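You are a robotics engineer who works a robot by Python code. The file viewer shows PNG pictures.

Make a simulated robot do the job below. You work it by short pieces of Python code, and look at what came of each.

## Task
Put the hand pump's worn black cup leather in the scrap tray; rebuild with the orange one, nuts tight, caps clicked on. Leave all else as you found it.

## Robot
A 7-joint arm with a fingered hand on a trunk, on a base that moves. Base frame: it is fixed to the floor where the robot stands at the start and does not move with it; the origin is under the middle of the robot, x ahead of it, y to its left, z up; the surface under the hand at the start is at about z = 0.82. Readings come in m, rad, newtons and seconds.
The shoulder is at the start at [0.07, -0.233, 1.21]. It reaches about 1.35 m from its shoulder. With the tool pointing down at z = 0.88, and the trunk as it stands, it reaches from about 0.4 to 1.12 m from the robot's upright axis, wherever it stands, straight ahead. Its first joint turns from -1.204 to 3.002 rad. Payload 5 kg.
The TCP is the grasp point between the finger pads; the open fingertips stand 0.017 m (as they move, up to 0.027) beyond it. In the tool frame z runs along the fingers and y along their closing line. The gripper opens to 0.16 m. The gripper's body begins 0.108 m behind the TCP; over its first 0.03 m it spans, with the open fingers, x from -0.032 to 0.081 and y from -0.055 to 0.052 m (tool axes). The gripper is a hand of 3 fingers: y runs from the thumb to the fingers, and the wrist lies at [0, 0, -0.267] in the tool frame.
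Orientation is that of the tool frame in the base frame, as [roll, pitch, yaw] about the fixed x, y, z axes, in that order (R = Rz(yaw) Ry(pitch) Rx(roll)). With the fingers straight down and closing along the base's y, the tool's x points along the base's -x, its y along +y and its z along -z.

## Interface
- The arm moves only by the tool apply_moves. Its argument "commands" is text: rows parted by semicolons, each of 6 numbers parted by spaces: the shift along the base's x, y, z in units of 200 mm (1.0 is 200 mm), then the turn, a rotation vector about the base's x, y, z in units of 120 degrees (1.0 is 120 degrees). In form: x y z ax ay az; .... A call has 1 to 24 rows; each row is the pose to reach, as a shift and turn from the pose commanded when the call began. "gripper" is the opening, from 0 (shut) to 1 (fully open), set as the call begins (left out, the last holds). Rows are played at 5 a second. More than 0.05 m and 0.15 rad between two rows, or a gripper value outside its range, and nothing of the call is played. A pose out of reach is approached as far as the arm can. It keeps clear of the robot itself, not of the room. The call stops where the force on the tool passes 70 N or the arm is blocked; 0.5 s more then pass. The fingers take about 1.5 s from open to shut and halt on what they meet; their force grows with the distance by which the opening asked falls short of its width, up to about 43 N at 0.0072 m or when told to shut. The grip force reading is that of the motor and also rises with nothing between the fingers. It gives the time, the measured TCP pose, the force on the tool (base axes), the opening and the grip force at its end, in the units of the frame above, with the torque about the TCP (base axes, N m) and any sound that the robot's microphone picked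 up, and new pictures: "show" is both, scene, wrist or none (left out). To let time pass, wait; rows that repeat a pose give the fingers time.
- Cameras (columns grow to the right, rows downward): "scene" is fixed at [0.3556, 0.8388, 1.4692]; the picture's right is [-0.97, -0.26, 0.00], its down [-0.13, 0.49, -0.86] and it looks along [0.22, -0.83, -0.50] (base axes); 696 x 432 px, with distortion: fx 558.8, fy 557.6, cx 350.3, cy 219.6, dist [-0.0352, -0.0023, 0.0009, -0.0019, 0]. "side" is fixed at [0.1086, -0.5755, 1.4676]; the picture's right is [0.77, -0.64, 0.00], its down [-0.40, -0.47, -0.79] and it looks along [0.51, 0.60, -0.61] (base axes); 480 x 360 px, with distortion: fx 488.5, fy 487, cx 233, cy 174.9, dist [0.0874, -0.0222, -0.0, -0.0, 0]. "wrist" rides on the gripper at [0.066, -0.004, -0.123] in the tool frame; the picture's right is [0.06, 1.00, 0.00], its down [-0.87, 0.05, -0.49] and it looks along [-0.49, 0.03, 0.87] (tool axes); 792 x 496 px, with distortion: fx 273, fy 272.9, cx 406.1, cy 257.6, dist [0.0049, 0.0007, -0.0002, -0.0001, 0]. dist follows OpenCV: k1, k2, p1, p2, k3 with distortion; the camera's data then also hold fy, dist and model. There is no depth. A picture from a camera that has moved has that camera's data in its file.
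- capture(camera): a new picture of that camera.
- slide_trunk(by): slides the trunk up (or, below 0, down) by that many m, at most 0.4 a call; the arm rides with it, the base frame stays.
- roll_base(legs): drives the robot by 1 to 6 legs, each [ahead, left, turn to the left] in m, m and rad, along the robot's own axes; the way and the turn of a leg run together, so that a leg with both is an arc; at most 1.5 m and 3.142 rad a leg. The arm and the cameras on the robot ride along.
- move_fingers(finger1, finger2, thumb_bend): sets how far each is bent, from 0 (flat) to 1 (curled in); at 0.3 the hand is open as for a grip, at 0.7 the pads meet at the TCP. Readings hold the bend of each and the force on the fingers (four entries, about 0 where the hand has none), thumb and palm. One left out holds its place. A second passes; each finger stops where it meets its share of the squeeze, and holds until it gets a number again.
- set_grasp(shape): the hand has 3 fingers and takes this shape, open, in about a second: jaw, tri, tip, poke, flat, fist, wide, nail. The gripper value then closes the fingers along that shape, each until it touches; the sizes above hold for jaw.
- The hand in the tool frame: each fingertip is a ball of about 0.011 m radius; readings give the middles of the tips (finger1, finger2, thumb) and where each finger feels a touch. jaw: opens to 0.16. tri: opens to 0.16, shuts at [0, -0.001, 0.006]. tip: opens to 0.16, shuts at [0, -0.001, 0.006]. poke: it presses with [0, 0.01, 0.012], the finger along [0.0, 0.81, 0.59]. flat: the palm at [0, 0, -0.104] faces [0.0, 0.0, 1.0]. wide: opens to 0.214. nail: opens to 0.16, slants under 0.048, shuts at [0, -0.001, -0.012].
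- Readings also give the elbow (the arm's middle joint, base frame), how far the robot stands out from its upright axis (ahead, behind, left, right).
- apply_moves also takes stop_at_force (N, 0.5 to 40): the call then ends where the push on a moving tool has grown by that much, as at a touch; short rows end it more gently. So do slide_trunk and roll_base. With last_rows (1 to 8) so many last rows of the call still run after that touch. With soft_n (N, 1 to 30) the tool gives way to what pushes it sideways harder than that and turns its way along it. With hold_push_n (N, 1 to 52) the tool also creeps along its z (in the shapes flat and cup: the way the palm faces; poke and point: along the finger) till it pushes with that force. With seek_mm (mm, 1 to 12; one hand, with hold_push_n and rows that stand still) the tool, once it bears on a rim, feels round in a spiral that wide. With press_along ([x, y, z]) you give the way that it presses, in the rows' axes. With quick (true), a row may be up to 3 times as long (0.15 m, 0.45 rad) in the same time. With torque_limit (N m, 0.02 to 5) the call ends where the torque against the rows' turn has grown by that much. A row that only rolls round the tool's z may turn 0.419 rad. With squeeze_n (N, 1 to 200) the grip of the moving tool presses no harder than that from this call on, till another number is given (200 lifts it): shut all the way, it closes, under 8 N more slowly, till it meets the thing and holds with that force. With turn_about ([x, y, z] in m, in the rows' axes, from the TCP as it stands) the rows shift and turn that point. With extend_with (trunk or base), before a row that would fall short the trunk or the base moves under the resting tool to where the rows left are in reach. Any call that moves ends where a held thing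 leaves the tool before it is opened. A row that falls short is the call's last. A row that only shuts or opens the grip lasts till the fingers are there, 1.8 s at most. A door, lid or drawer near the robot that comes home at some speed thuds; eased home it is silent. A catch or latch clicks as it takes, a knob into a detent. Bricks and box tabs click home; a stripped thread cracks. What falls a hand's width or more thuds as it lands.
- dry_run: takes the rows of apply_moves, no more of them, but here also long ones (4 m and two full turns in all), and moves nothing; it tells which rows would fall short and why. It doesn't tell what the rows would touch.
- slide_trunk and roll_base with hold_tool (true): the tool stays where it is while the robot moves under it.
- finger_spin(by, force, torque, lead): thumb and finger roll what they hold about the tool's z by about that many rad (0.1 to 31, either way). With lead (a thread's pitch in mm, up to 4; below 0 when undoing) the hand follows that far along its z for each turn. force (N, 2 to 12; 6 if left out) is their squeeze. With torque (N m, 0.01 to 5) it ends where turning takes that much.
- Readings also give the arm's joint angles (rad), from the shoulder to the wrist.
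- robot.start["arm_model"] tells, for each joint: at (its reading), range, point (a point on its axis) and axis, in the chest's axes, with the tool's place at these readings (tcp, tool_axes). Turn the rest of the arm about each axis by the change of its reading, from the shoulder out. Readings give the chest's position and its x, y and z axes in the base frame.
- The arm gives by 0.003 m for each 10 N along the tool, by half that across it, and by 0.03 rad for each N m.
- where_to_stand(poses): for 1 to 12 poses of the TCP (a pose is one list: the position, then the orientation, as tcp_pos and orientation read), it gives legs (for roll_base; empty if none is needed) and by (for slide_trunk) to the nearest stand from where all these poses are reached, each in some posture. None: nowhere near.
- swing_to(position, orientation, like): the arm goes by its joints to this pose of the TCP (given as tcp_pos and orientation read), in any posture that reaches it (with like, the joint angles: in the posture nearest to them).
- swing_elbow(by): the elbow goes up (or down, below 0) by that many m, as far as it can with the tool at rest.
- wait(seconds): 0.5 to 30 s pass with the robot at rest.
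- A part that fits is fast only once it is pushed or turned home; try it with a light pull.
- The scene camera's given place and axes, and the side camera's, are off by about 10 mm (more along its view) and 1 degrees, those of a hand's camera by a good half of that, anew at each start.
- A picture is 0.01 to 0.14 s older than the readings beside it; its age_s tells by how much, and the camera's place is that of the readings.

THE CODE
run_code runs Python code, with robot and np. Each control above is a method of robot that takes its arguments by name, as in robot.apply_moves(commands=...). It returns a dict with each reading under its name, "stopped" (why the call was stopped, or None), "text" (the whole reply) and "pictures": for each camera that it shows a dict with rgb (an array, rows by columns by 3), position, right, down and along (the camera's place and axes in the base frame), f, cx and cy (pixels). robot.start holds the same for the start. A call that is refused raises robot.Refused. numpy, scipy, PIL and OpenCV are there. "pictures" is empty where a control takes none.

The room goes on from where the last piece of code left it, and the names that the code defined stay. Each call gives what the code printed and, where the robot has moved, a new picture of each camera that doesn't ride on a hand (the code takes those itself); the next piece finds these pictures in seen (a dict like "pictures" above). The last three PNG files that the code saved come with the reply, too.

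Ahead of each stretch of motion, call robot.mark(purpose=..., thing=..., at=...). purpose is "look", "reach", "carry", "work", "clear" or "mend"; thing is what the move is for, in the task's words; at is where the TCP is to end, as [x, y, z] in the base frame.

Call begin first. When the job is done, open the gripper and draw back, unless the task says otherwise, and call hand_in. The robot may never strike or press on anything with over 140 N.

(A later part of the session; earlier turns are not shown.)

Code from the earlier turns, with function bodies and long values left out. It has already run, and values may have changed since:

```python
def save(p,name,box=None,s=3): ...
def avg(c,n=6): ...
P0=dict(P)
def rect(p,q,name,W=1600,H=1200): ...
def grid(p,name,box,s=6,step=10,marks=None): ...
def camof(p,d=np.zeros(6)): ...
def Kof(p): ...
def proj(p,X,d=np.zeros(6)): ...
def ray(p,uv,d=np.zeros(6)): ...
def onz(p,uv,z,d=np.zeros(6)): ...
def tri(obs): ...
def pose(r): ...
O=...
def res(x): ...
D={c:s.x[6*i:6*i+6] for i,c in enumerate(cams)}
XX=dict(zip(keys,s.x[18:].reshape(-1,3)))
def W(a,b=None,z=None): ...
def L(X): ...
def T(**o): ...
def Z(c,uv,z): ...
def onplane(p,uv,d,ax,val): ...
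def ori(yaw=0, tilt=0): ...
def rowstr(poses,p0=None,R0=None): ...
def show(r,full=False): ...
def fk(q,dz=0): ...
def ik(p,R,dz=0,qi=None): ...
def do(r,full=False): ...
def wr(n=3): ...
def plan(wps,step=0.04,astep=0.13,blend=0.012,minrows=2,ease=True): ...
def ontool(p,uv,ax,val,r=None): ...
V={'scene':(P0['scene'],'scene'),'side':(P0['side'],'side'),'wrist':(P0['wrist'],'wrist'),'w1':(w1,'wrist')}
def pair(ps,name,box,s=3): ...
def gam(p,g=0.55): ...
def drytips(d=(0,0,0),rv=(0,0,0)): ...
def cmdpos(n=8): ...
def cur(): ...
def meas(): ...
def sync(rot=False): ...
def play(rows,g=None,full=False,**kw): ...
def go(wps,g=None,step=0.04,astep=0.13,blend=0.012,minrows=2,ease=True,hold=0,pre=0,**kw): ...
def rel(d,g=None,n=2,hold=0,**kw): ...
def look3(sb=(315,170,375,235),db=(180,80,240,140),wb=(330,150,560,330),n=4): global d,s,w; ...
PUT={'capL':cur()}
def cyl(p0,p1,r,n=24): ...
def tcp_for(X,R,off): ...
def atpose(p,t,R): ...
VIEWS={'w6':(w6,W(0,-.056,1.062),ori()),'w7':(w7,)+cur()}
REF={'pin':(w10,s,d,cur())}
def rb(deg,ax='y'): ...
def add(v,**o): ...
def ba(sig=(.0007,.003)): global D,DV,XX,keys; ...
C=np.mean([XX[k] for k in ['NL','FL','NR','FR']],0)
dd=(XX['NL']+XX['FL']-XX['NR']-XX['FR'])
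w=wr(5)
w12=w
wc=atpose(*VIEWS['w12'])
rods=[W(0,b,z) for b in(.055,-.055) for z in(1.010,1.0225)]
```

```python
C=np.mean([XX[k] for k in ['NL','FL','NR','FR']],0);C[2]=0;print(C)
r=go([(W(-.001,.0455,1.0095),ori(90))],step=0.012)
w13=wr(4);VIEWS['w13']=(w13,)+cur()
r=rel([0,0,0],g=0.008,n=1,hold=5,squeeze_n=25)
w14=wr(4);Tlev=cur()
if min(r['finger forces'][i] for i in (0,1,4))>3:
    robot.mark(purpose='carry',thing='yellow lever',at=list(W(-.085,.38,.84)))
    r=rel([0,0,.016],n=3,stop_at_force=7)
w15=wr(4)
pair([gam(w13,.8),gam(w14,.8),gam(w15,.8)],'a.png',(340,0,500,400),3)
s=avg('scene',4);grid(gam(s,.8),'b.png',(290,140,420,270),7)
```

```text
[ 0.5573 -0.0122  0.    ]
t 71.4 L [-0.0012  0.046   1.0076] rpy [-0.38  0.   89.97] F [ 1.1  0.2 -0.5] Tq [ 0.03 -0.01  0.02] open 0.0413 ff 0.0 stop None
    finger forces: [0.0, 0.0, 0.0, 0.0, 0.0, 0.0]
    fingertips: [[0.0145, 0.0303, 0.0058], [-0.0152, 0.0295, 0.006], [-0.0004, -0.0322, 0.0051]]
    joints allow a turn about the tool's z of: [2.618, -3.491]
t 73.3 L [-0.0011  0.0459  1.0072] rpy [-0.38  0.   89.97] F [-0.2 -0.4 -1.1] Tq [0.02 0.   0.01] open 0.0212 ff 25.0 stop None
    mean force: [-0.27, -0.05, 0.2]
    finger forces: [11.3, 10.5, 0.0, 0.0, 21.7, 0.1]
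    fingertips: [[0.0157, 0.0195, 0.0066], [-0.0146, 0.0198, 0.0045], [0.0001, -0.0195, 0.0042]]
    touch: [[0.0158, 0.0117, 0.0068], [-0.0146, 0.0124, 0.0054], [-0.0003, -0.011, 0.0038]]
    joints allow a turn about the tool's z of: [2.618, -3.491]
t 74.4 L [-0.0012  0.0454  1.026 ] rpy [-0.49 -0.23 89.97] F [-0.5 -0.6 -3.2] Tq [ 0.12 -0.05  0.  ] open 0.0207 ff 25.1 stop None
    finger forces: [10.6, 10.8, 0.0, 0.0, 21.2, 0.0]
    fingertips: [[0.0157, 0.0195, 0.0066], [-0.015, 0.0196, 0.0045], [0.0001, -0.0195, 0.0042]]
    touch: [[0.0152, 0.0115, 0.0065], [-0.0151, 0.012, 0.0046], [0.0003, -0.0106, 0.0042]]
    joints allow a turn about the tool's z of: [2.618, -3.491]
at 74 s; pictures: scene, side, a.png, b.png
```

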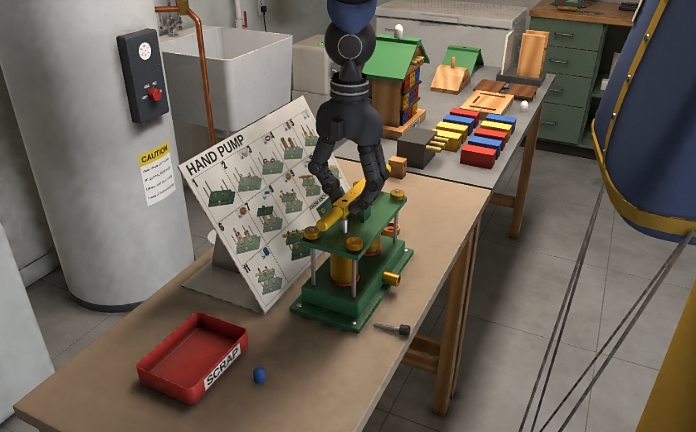

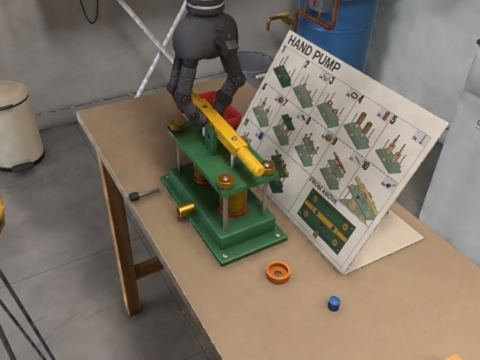

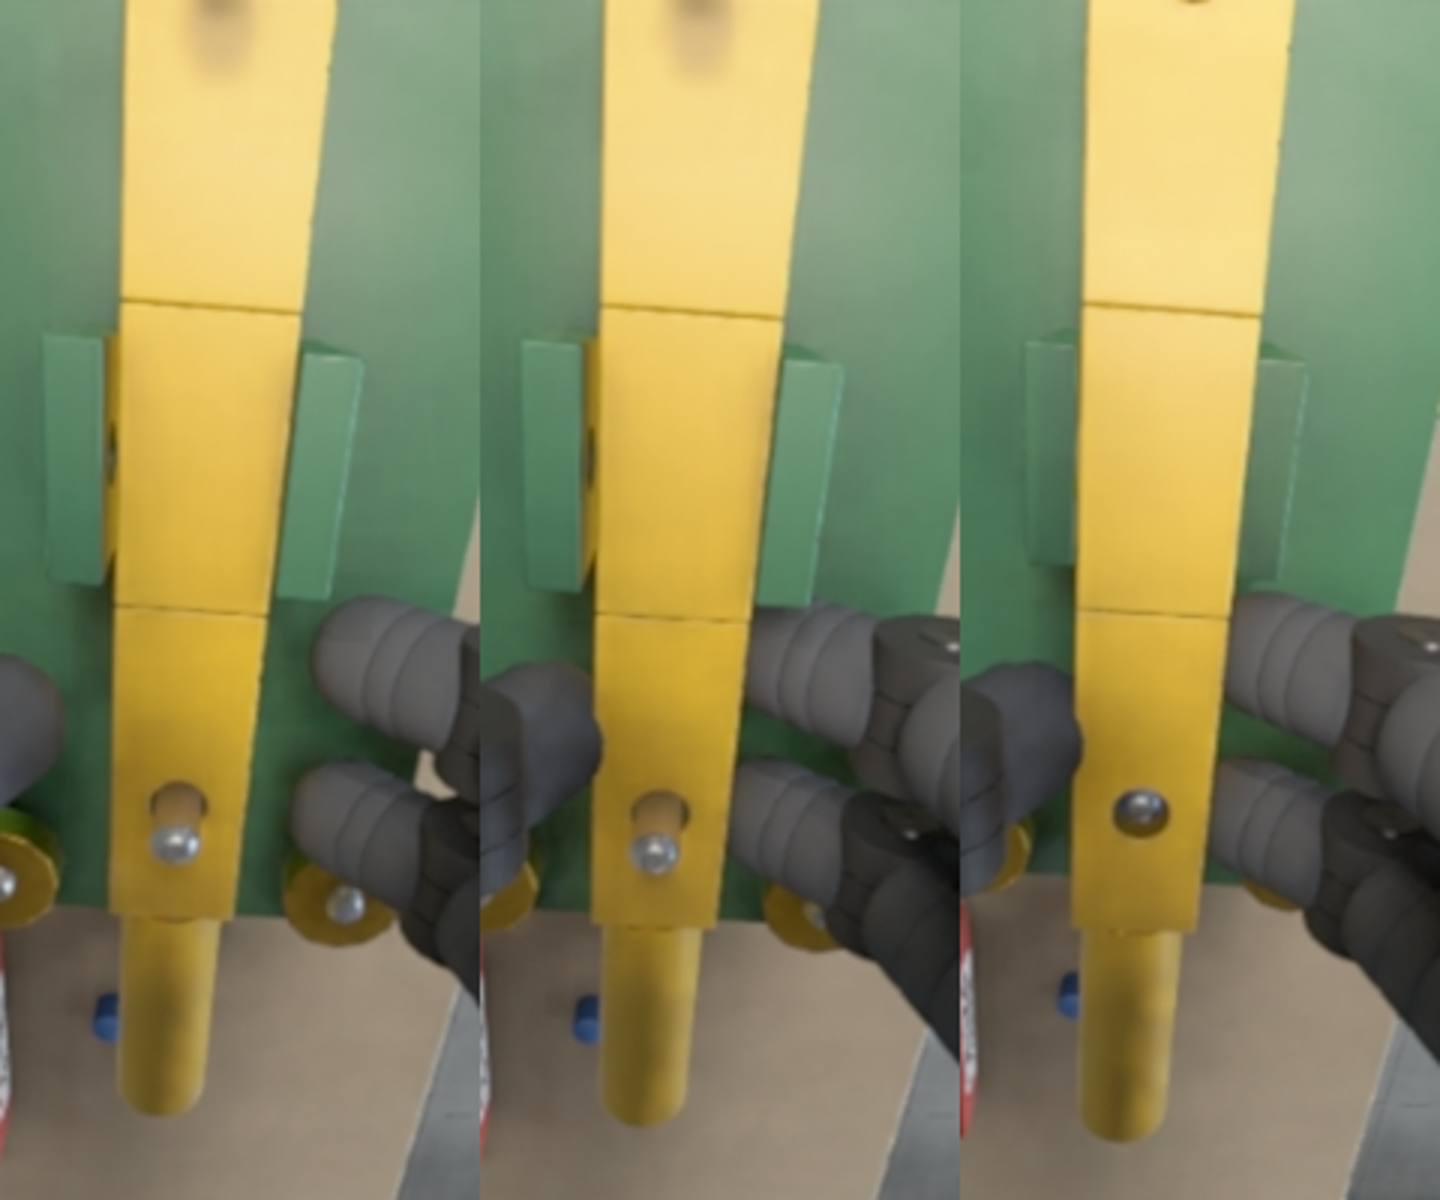

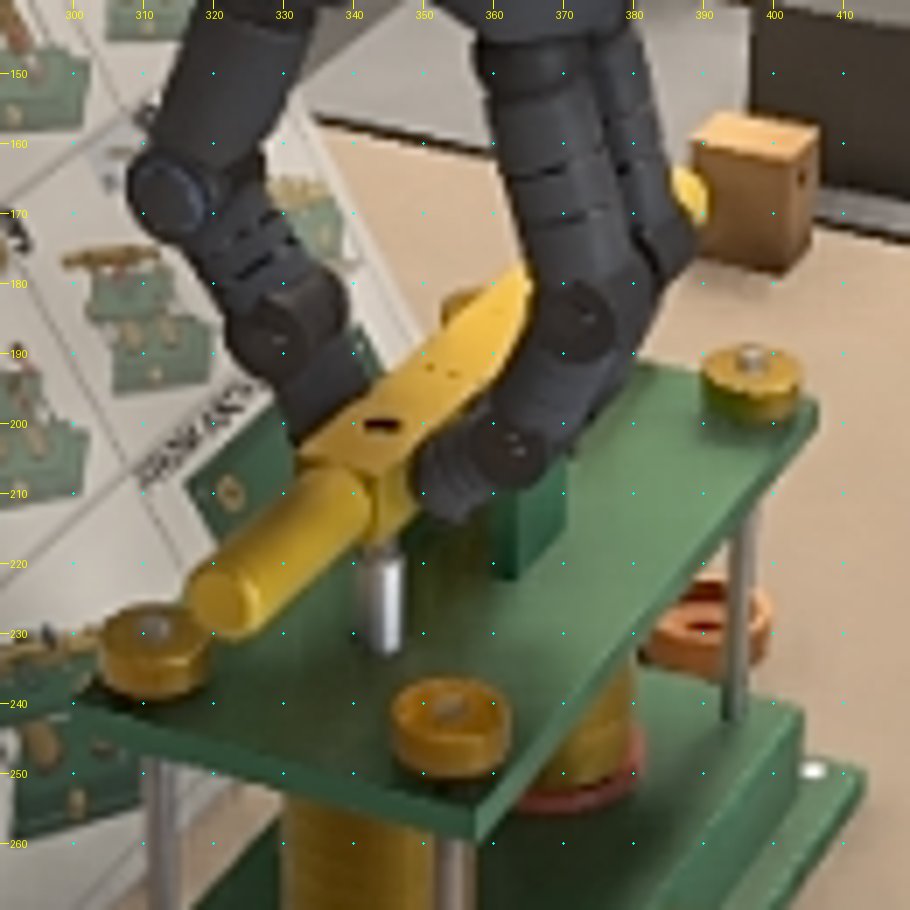

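```python
def levtilt():
    s=avg('scene',3);d=avg('side',3);return s,d
sa,da=levtilt()
r=do(robot.wait(seconds=1.5)); print(r['mean force'])
sb,db=levtilt();w16=wr(3)
pair([gam(sa,.8),gam(sb,.8),gam(P0['scene'],.8)],'a.png',(305,155,405,250),5)
pair([gam(da,.8),gam(db,.8),gam(P0['side'],.8)],'b.png',(175,80,275,190),5)
pair([gam(w14,.8),gam(w15,.8),gam(w16,.8)],'c.png',(340,0,500,400),3)
```

```text
t 75.9 L [-0.0017  0.0459  1.0261] rpy [-0.15  0.23 90.02] F [ 1.1 -0.1 -2.6] Tq [ 0.13  0.07 -0.01] open 0.0207 ff 24.9 stop None
    mean force: [-0.01, -0.03, -2.8]
    finger forces: [11.1, 10.7, 0.1, 0.0, 21.7, 0.0]
    fingertips: [[0.0157, 0.0195, 0.0066], [-0.015, 0.0196, 0.0045], [0.0001, -0.0195, 0.0042]]
    touch: [[0.0148, 0.0115, 0.0065], [-0.0146, 0.0124, 0.0051], [0.0003, -0.0111, 0.004]]
[-0.01, -0.03, -2.8]
at 76 s; pictures: scene, side, a.png, b.png, c.png
```

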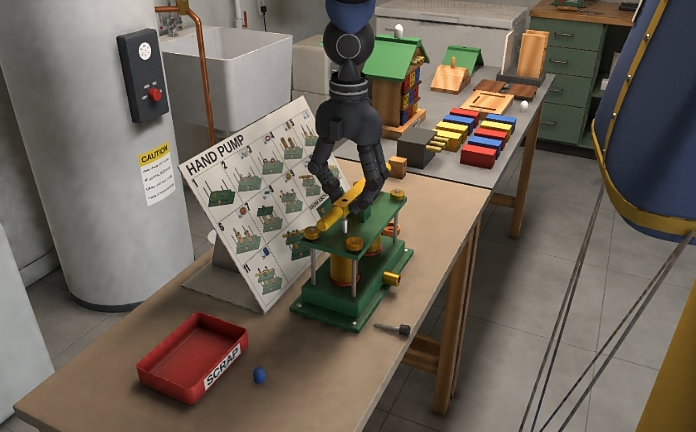

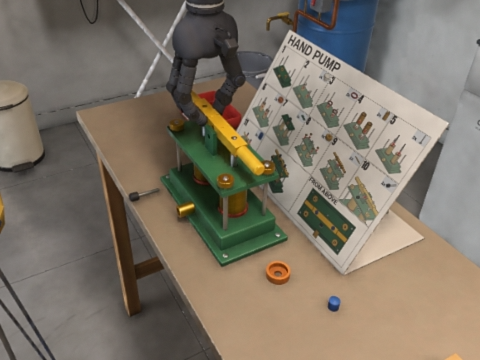

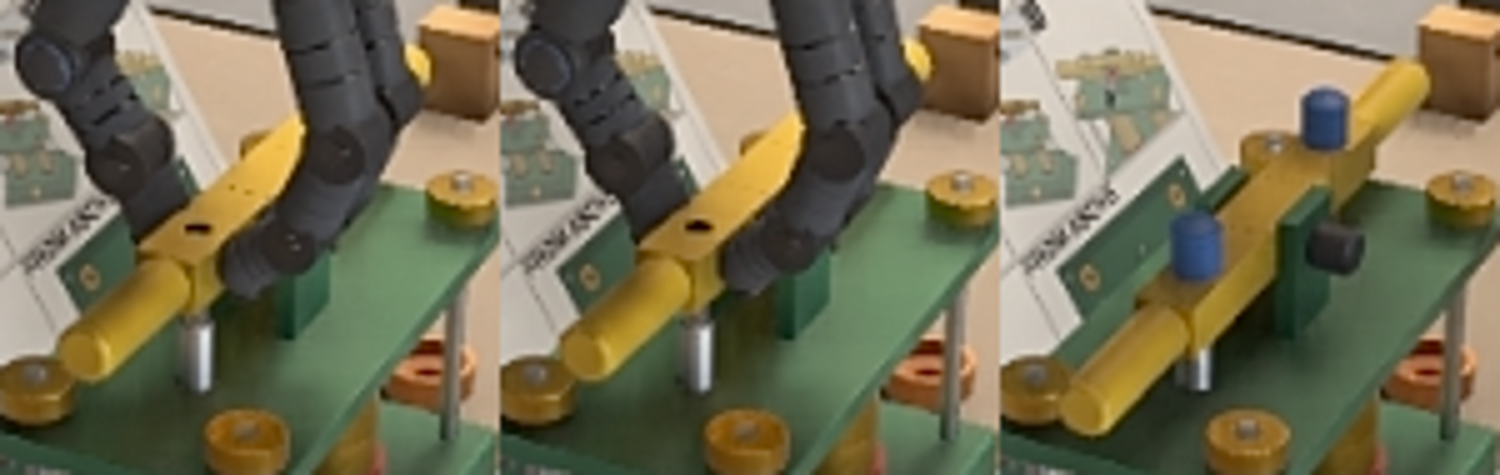

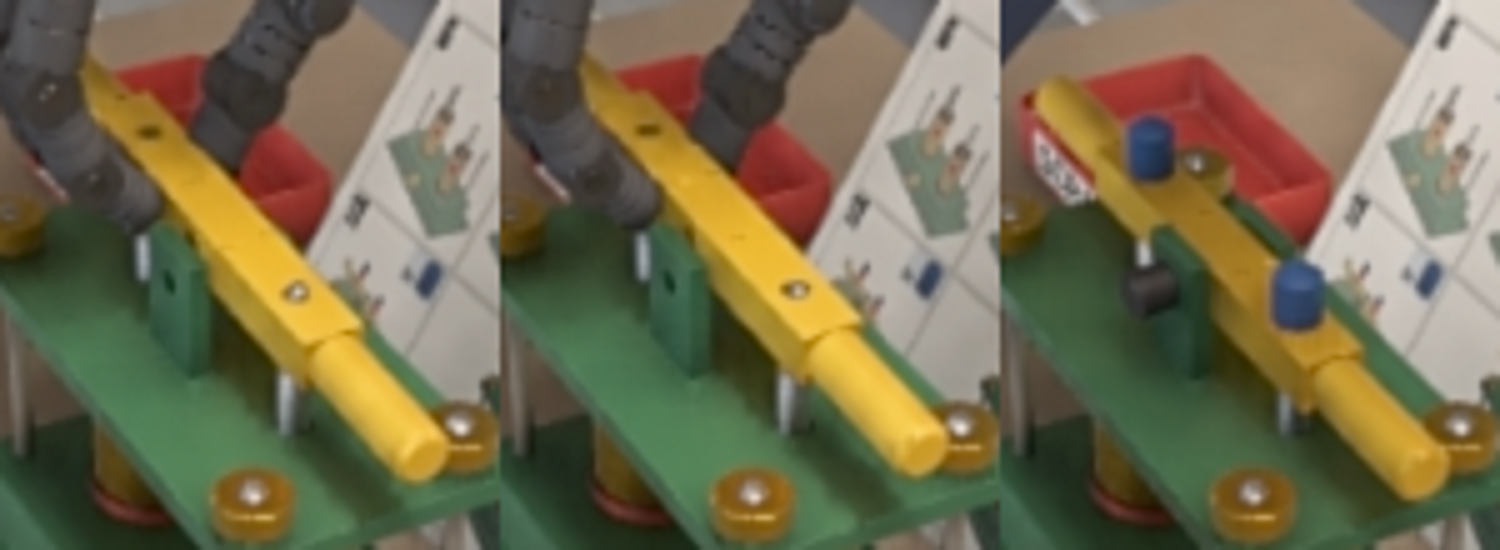

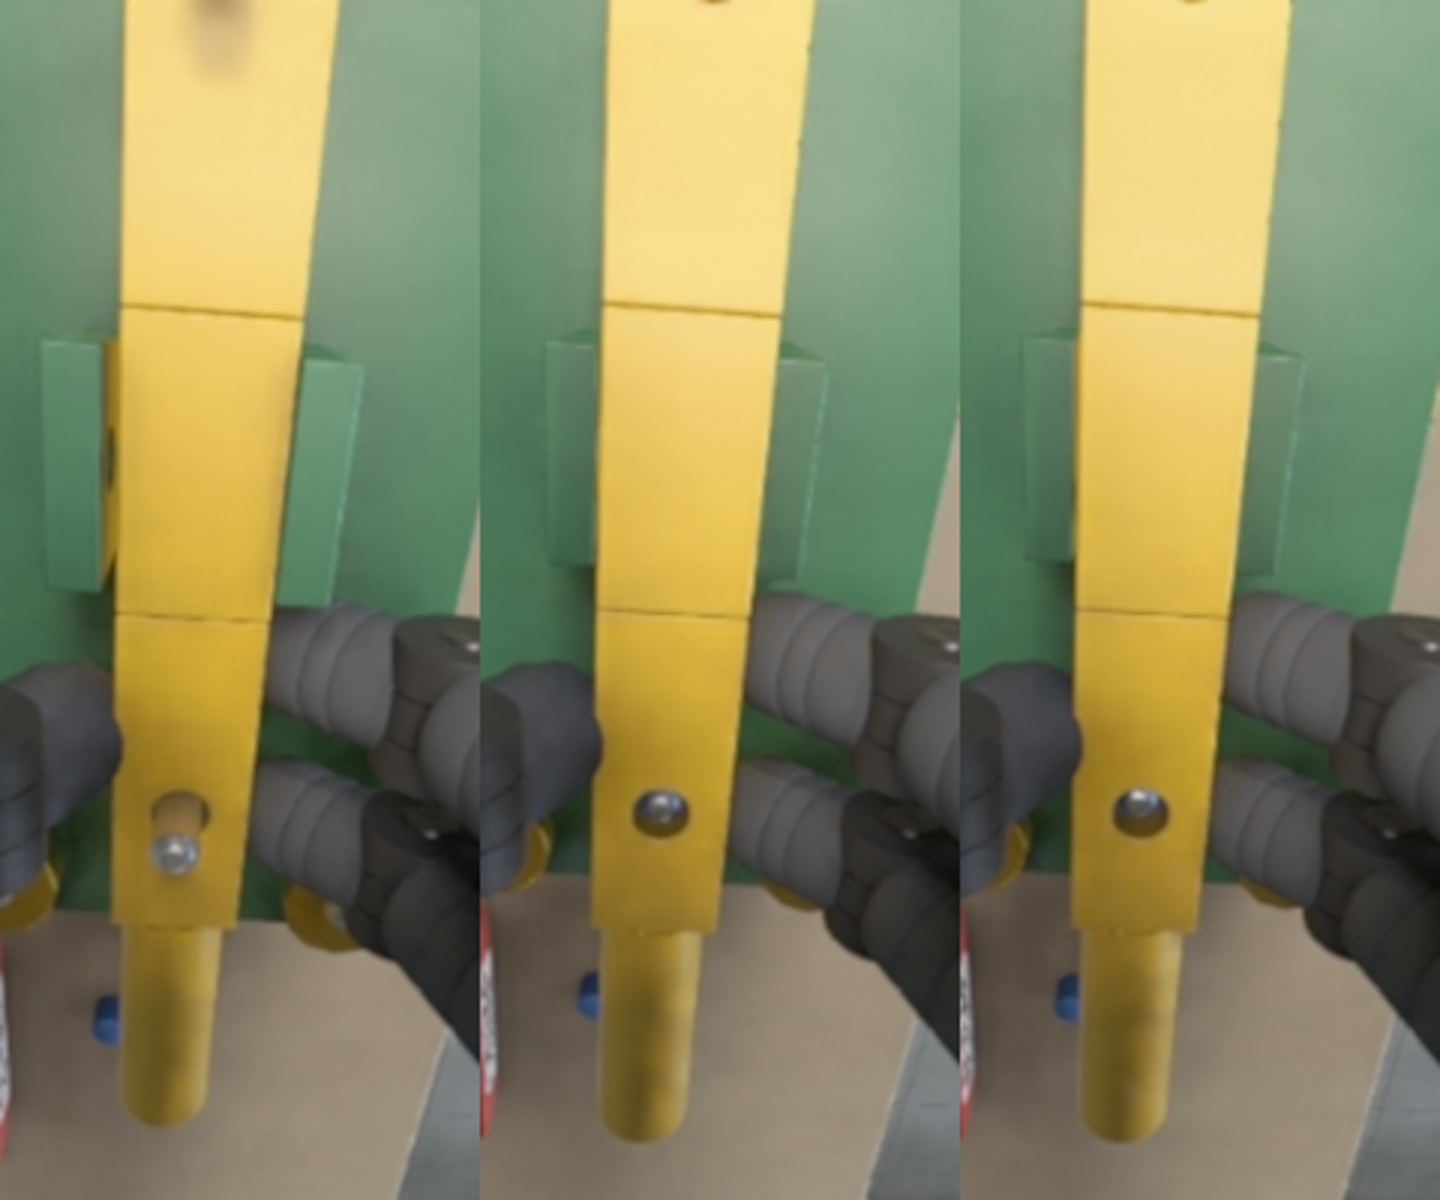

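```python
REF['lever']=(w13,w14,w16,Tlev)
Rl=rb(-2,'x')@ori(90)
r=go([(W(-.001,.0455,1.066),Rl)],step=0.012,stop_at_force=7)
s=avg('scene',4);grid(gam(s,.8),'b.png',(290,120,420,270),6); wl=wr(4);REF['lever_up']=(wl,s,avg('side',4),cur())
if not r['stopped']:
    r=go([(W(-.03,.15,1.075),None),(W(-.085,.36,1.05),None),(W(-.085,.385,.97),None),(W(-.085,.385,.847),None)],step=0.035,blend=0.015)
    if not r['stopped']: r=rel([0,0,-.010],n=7,stop_at_force=3)
s=avg('scene',4);save(s,'c.png',(180,250,420,432),4)
```

```text
t 78.2 L [-0.0015  0.0451  1.0656] rpy [-0.38  1.89 89.91] F [-0.2 -0.2 -3.2] Tq [ 0.14 -0.02 -0.01] open 0.0209 ff 24.9 stop None
    finger forces: [11.2, 10.7, 0.1, 0.0, 21.9, 0.0]
    fingertips: [[0.0157, 0.0195, 0.0066], [-0.015, 0.0196, 0.0045], [0.0001, -0.0195, 0.0042]]
    touch: [[0.0148, 0.0111, 0.0061], [-0.0153, 0.012, 0.005], [0.0001, -0.0108, 0.0041]]
    joints allow a turn about the tool's z of: [2.443, -3.491]
t 82.7 L [-0.0834  0.3862  0.8456] rpy [-0.44  2.01 89.97] F [ 0.4  0.3 -2. ] Tq [ 0.11 -0.04 -0.01] open 0.0208 ff 25.6 stop None
    finger forces: [12.1, 9.6, 0.0, 0.1, 21.8, 0.1]
    fingertips: [[0.0151, 0.0188, 0.0058], [-0.015, 0.0196, 0.0045], [-0.0001, -0.0214, 0.0039]]
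    touch: [[0.0151, 0.0119, 0.006], [-0.0144, 0.0112, 0.0048], [0.0007, -0.0117, 0.0037]]
    joints allow a turn about the tool's z of: [2.618, -3.316]
t 84.9 L [-0.0847  0.3854  0.8384] rpy [-0.38  2.18 89.91] F [-0.4 -1.  -1.7] Tq [-0.01  0.03  0.  ] open 0.02 ff 25.6 stop stopped in row 7: the force on the tool changed by as much as was asked; the commanded pose now lies on the row's line, as far along as the tool got
    finger forces: [13.0, 9.3, 0.0, 0.1, 22.3, 0.0]
    fingertips: [[0.0149, 0.018, 0.0044], [-0.015, 0.0196, 0.0045], [-0.0001, -0.0214, 0.0039]]
    touch: [[0.0144, 0.0101, 0.0055], [-0.0148, 0.0104, 0.0052], [-0.0001, -0.0117, 0.0041]]
    joints allow a turn about the tool's z of: [2.618, -3.316]
    stopped in row 7: the force on the tool changed by as much as was asked; the commanded pose now lies on the row's line, as far along as the tool got
    cmd [-0.0848  0.385   0.8387]
at 85 s; pictures: scene, side, b.png, c.png
```

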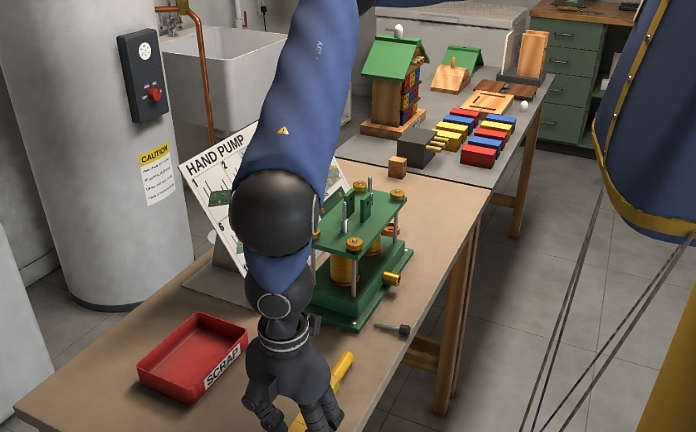

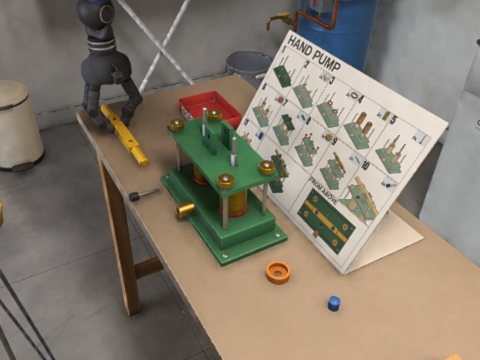

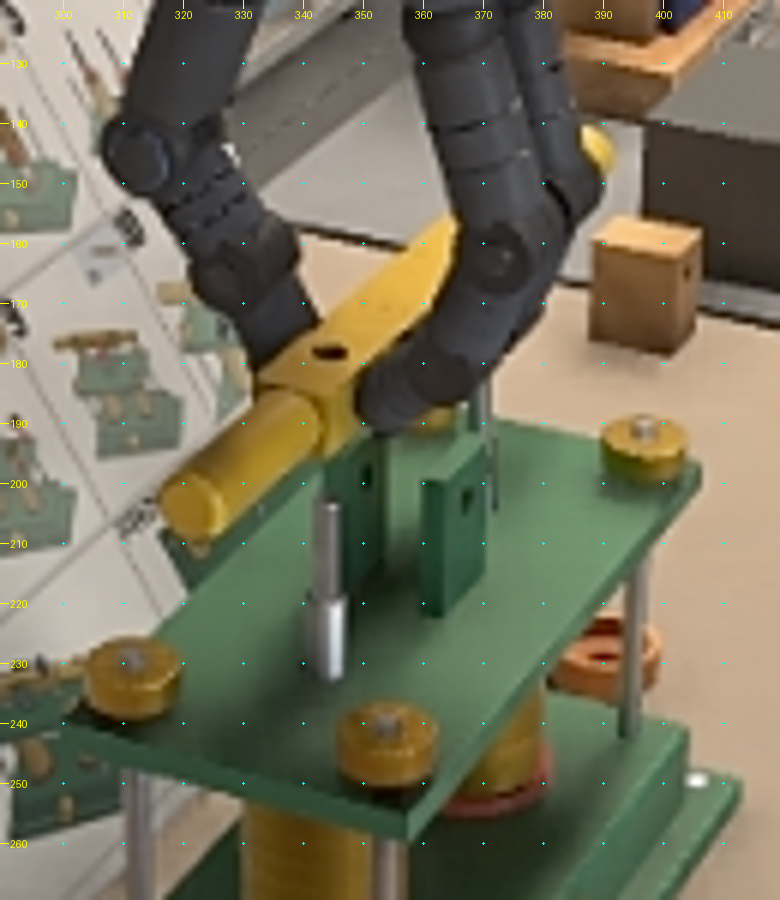

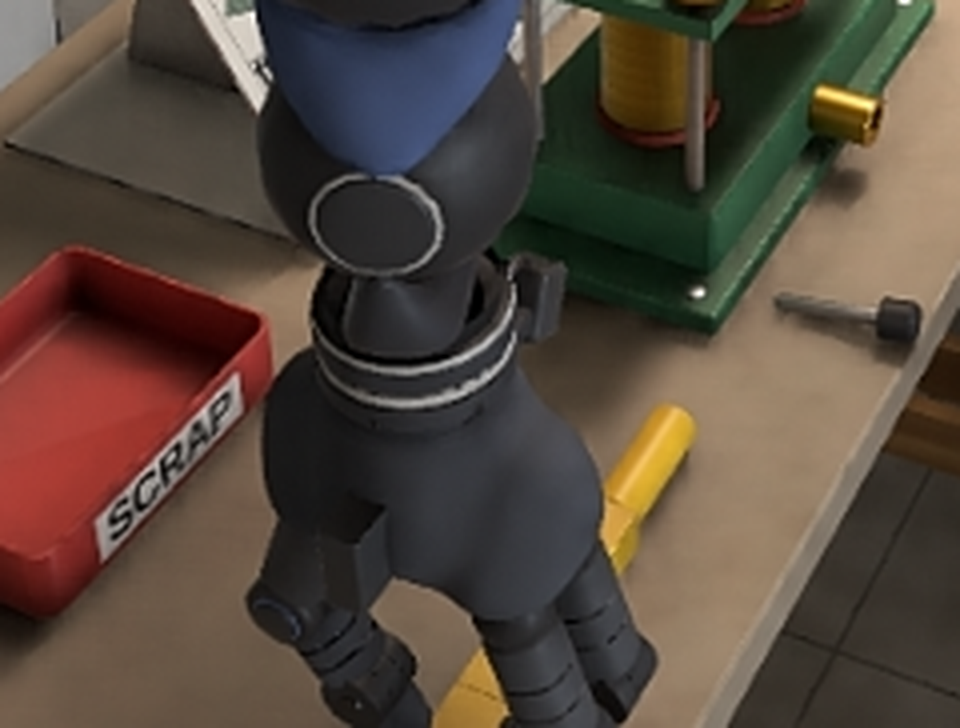

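```python
import time; t_0=time.time()
PUT['lever']=cur()
robot.mark(purpose='clear',thing='yellow lever',at=list(W(-.085,.385,.90)))
p,R=cur()
r=play([(p+[0,0,.001],R)]*3+plan([(W(-.085,.385,.88),ori(90))],step=0.02),g=0.034)
wlev=wr(3);REF['lever_table']=(wlev,cur())
NUT={'NL':W(-.04,.0983,.979),'FL':W(.04,.0983,.979),'NR':W(-.04,-.0983,.979),'FR':W(.04,-.0983,.979)}
YAW0={'NL':71,'FL':-15,'NR':2,'FR':88}
CN=np.array([0,.003,0])
def nutpose(X,yaw,z,c=None):
    R=ori(yaw);p=np.array(X)-R@(CN if c is None else c);p[2]=z;return p,R
robot.mark(purpose='reach',thing='near left nut',at=list(nutpose(NUT['NL'],71,.9865)[0]))
r=go([(W(-.08,.33,1.0),ori(85)),(W(-.05,.15,1.035),ori(74)),nutpose(NUT['NL'],71,1.012)],step=0.045,blend=0.012)
w=wr(5);VIEWS['w17']=(w,)+cur();wc=atpose(*VIEWS['w17'])
grid(gam(wc,.8),'a.png',(200,30,560,330),4,marks=proj(wc,np.r_[cyl(NUT['NL'],NUT['NL']-[0,0,.012],.0135),[XX[k] for k in ['NL','NR','FL','FR','ckL','ckR','plNL']]],D['wrist']))
grid(gam(wlev,.8),'b.png',(300,0,520,400),3)
print(time.time()-t_0)
```

```text
t 86.9 L [-0.0843  0.3836  0.879 ] rpy [-0.21  0.23 90.02] F [ 0.5 -0.6  0.5] Tq [-0.01 -0.01  0.01] open 0.0346 ff 0.1 stop None
    finger forces: [0.0, 0.0, 0.0, 0.0, 0.1, 0.1]
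    fingertips: [[0.0144, 0.0271, 0.0058], [-0.0151, 0.0265, 0.0061], [0.0001, -0.029, 0.0054]]
    joints allow a turn about the tool's z of: [2.618, -3.491]
t 89.8 L [-0.0366  0.0955  1.0133] rpy [-0.26 -0.11 71.  ] F [ 0.1 -0.4  0.7] Tq [-0.02 -0.    0.01] open 0.0345 ff 0.0 stop None
    finger forces: [0.1, 0.1, 0.1, 0.0, 0.0, 0.1]
    fingertips: [[0.0144, 0.0271, 0.0058], [-0.0151, 0.0265, 0.0061], [0.0001, -0.029, 0.0054]]
    joints allow a turn about the tool's z of: [2.094, -4.014]
12.605137348175049
at 90 s; pictures: scene, side, a.png, b.png
```

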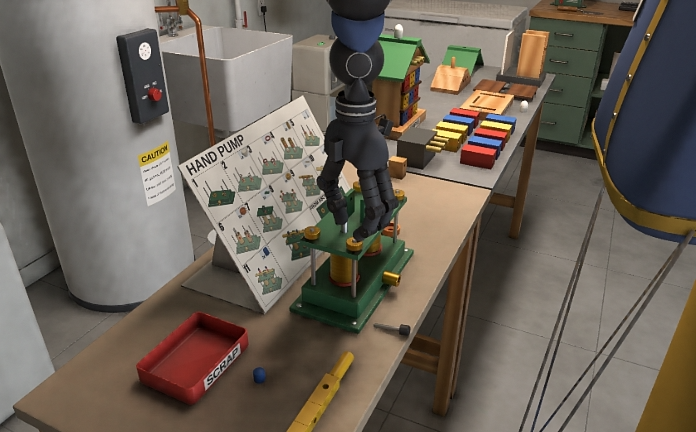

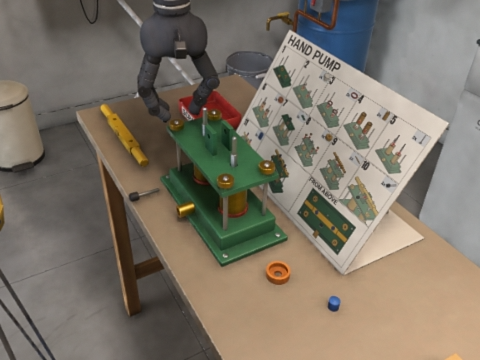

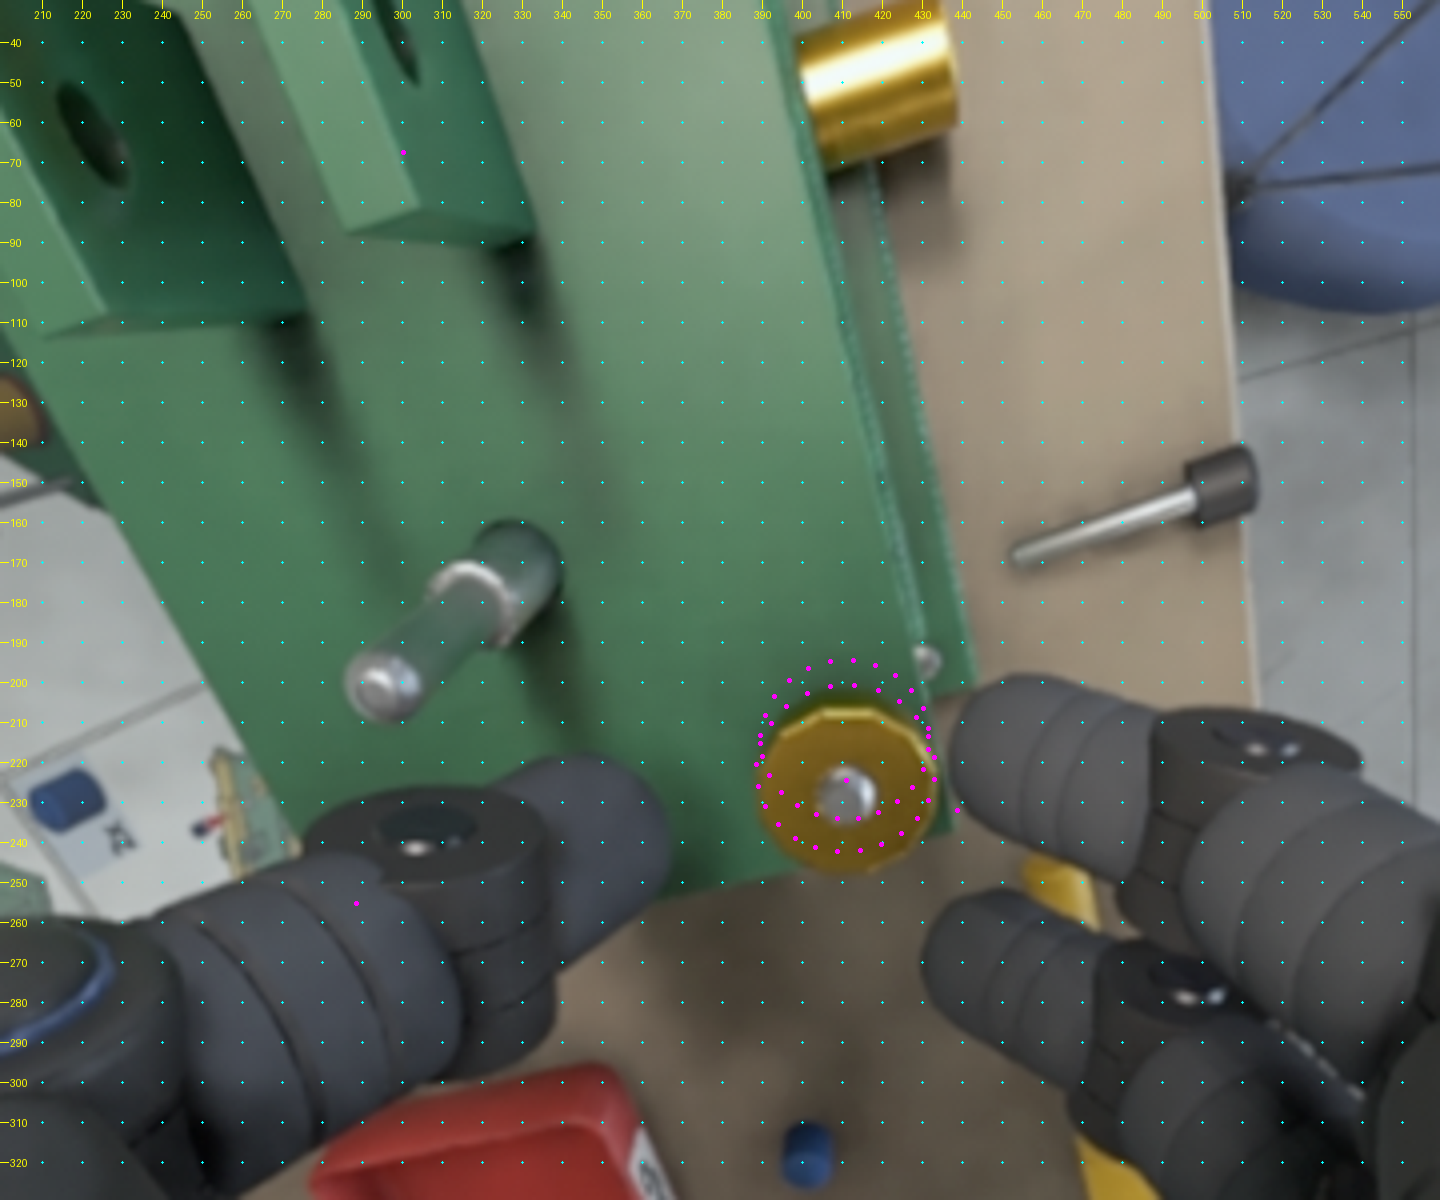

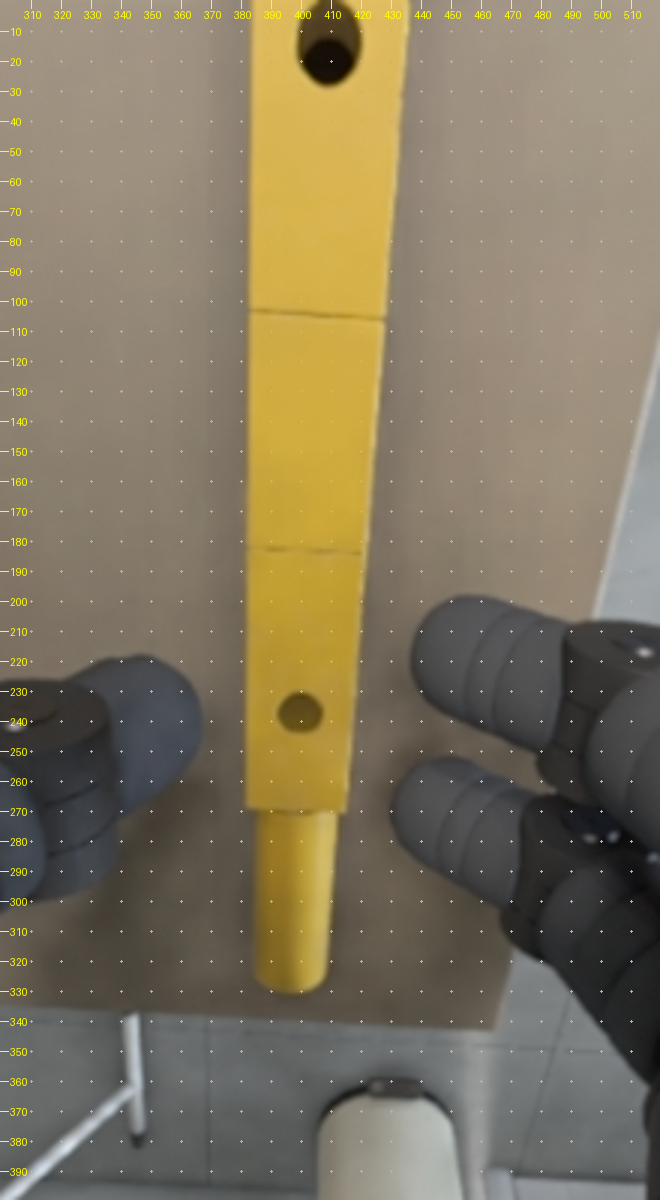

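```python
w17=w
print(proj(w17,[XX[k] for k in ['NL','ckL','plNL','scNL','pinH','pinT']],D['wrist']))
def blend(p,t,R):
    pc=atpose(p,t,R);q=dict(p);q['position']=(np.array(p['position'])+pc['position'])/2
    for k in ['right','down','along']: q[k]=(np.array(p[k])+pc[k])/2
    return q
add('w17',NL=(410.6,229.7),ckL=(305,81),plNL=(437.5,236.5),scNL=(431,195),pinH=(504.7,150.7),pinT=(451.7,169),tcL=(401.5,321),bNL=(443.5,201.5))
VIEWS['w13']=VIEWS['w13']
for k in ['w6','w7','w10','w11','wcapL','wcapR','w12','w17']: V[k]=(blend(*VIEWS[k]),'wrist')
ba()
```

```text
[[412.7047 226.1505]
 [304.089   71.7302]
 [440.1354 233.6421]
 [432.1229 192.802 ]
 [505.9522 148.0612]
 [452.7548 167.9769]]
{'scene': array([ 0.0044,  0.0006, -0.0201,  0.0004,  0.0067, -0.0031]), 'side': array([-0.0011,  0.0019, -0.0156,  0.0018,  0.0086, -0.0131]), 'wrist': array([ 0.0011, -0.0005,  0.0044, -0.0141, -0.0036, -0.0037])} 59.590717787525165
wrist [ 0.0003  0.0001  0.0001 -0.0005 -0.0014  0.003 ]
w1 [ 0.0006  0.0004  0.0005  0.0002  0.0019 -0.0002]
w6 [-0.     -0.      0.0007 -0.0002  0.0025  0.0005]
w7 [ 0.0003  0.0003  0.0001 -0.0013  0.0005 -0.0005]
w10 [-0.0001  0.0005  0.0001 -0.0045  0.0006  0.0008]
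w11 [ 0.0006  0.0004 -0.0004  0.0023  0.0007 -0.001 ]
wcapL [-0.0001  0.0002  0.     -0.0007 -0.0004 -0.0001]
wcapR [-0.     -0.0001 -0.      0.0002 -0.     -0.    ]
w12 [ 0.0007 -0.0008 -0.0007 -0.0001  0.002  -0.0004]
w17 [-0.     -0.0008 -0.0021  0.0005 -0.001  -0.0013]
NL [-0.0399  0.0995  0.9823] [[-0.3, -0.4], [0.2, -0.1], [0.1, -0.1], [-0.2, -0.0], [-0.0, 0.1], [0.2, 0.6], [0.4, -0.2]]
FL [0.0399 0.0995 0.9824] [[-0.2, -0.4], [-0.2, -0.3], [-0.1, 0.2], [-0.3, -0.1], [-0.1, -0.2], [0.4, -0.0], [-0.1, 0.1]]
NR [-0.0401 -0.0971  0.9825] [[-0.2, 0.1], [0.4, -0.2], [-0.6, 0.1], [-0.1, -0.4], [-0.2, 0.2], [-0.4, -0.0], [0.8, -0.5], [0.3, 0.3]]
FR [ 0.0398 -0.0972  0.9824] [[-0.3, -0.3], [0.3, -0.7], [-0.2, 0.1], [0.3, -0.3], [-0.1, -0.2]]
capL [-0.0007  0.0566  1.0286] [[-0.1, 0.2], [-0.1, -0.1], [-0.0, -0.0], [-0.1, 0.0]]
capR [-0.0006 -0.0537  1.0277] [[0.1, 0.9], [0.2, -0.0], [0.6, -0.1], [-0.3, 0.2]]
scNL [-0.0561  0.13    0.8337] [[0.0, -0.4], [0.3, 0.3], [-0.2, 1.3], [0.8, -0.8], [-0.1, -0.0], [-0.2, -0.1], [0.1, 0.1]]
scNR [-0.0558 -0.1263  0.8337] [[-0.3, 0.0], [0.3, 0.1], [-0.4, 2.3], [-0.4, -0.0], [0.6, -0.3], [0.2, -0.3], [0.1, 0.2], [-0.1, -0.2]]
shTL [0.2545 0.1666 1.0868] [[-0.3, -0.2], [-0.1, -0.2], [-0.1, -0.4]]
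shBL [0.1057 0.1674 0.8233] [[-0.2, -0.1], [-0.0, -0.2]]
shBR [ 0.1058 -0.254   0.8248] [[-0.2, 0.0], [-1.7, -0.5], [0.7, 0.5]]
cup [ 0.0067 -0.1992  0.8338] [[-0.0, -0.2], [-0.1, 0.2], [0.1, -0.1], [-0.1, 0.1]]
plNL [-0.0546  0.1158  0.9674] [[0.3, -0.3], [0.4, 0.5], [0.7, 0.2], [-0.2, 0.3], [-0.1, 0.1], [0.7, 0.0]]
plNR [-0.0549 -0.113   0.9656] [[0.3, 0.5], [-0.4, 0.2], [0.4, -0.2], [-0.0, -0.2], [-0.3, 0.3], [0.1, 0.2], [-0.2, 0.2], [0.0, -0.1]]
bNR [-0.0691 -0.1369  0.8307] [[-0.1, -0.1], [-0.2, 0.1], [0.3, 0.1], [-0.3, 0.0], [0.5, 0.1], [-0.2, 0.3], [-0.0, -0.2], [-0.1, -0.3]]
bNL [-0.0684  0.1407  0.8302] [[0.1, 0.5], [0.2, -0.6], [0.4, -0.6], [-0.2, 0.4], [0.1, -0.1], [0.1, 0.5], [-0.1, -1.2]]
levNR [-0.012  -0.0778  1.01  ] [[-0.1, 0.3], [-0.1, -0.1], [-1.0, 0.0]]
hole [-0.0206  0.0022  1.0009] [[0.0, 0.1], [-0.0, -0.1], [-0.2, 0.5]]
levNL [-0.0122  0.0814  1.01  ] [[-0.1, 0.4], [0.9, 0.3]]
pinH [-0.1405  0.1052  0.8292] [[0.1, -0.2], [-0.2, 0.3], [-0.0, 0.6], [-0.2, 0.0]]
pinT [-0.0842  0.111   0.824 ] [[-1.1, -0.6], [0.1, 0.1], [-0.4, -0.3], [-0.1, 0.6]]
tcL [0.0267 0.3011 0.8369] [[-0.1, 0.1], [0.6, -0.1], [0.1, 0.4], [-0.2, 0.3]]
tcR [ 0.0504 -0.2965  0.8375] [[-0.0, -0.0], [0.1, -0.1]]
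ckL [-0.0208  0.0177  1.0139] [[0.3, 0.2], [0.8, 0.3], [-0.4, -0.7], [1.5, -0.1], [0.0, 0.4], [0.1, -0.3], [-0.3, -0.1]]
ckR [-0.0208 -0.0138  1.0139] [[0.5, -0.4], [0.5, 0.2], [0.3, 0.0], [-0.6, -0.2], [0.1, -0.1]]
at 90 s; pictures: none, as the robot has not moved
```

```python
def updC():
    global C,NUT
    C=np.mean([XX[k] for k in ['NL','FL','NR','FR']],0);C[2]=0;print(C)
    NUT={'NL':W(-.04,.0983,.979),'FL':W(.04,.0983,.979),'NR':W(-.04,-.0983,.979),'FR':W(.04,-.0983,.979)}
updC()
r=go([nutpose(NUT['NL'],71,.9865)],step=0.009,stop_at_force=5)
w18=wr(4);VIEWS['w18']=(w18,)+cur()
if not r['stopped']:
    r=rel([0,0,0],g=0.004,n=1,hold=4,squeeze_n=35)
w19=wr(4)
grid(gam(atpose(*VIEWS['w18']),.8),'a.png',(330,180,500,310),7,marks=proj(atpose(*VIEWS['w18']),cyl(NUT['NL'],NUT['NL']-[0,0,.012],.0135),D['wrist']))
grid(gam(w19,.8),'b.png',(330,180,500,310),7)
s=avg('scene',4);grid(gam(s,.7),'c.png',(310,170,410,270),9)
```

```text
[ 0.5575 -0.011   0.    ]
t 91.3 L [-0.0372  0.0979  0.987 ] rpy [-0.26 -0.11 71.  ] F [-0.  -1.   0.2] Tq [-0.03  0.04  0.04] open 0.0345 ff 0.0 stop None
    finger forces: [0.1, 0.0, 0.1, 0.0, 0.0, 0.0]
    fingertips: [[0.0144, 0.0271, 0.0058], [-0.0151, 0.0265, 0.0061], [0.0001, -0.029, 0.0054]]
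    joints allow a turn about the tool's z of: [2.094, -4.014]
t 93.5 L [-0.0373  0.0975  0.9873] rpy [-0.38 -0.11 70.89] F [0.2 0.1 0.7] Tq [-0.   -0.05 -0.07] open 0.017 ff 24.8 stop None
    mean force: [-0.07, 0.57, 0.13]
    finger forces: [10.5, 10.2, 0.0, 0.0, 19.2, 0.0]
    fingertips: [[0.0155, 0.0174, 0.0066], [-0.0146, 0.0211, 0.0064], [0.0, -0.0162, 0.0024]]
    touch: [[0.0106, 0.0121, 0.0072], [-0.0097, 0.0142, 0.0066], [0.0002, -0.008, 0.0071]]
    joints allow a turn about the tool's z of: [2.094, -4.014]
at 94 s; pictures: scene, side, a.png, b.png, c.png
```

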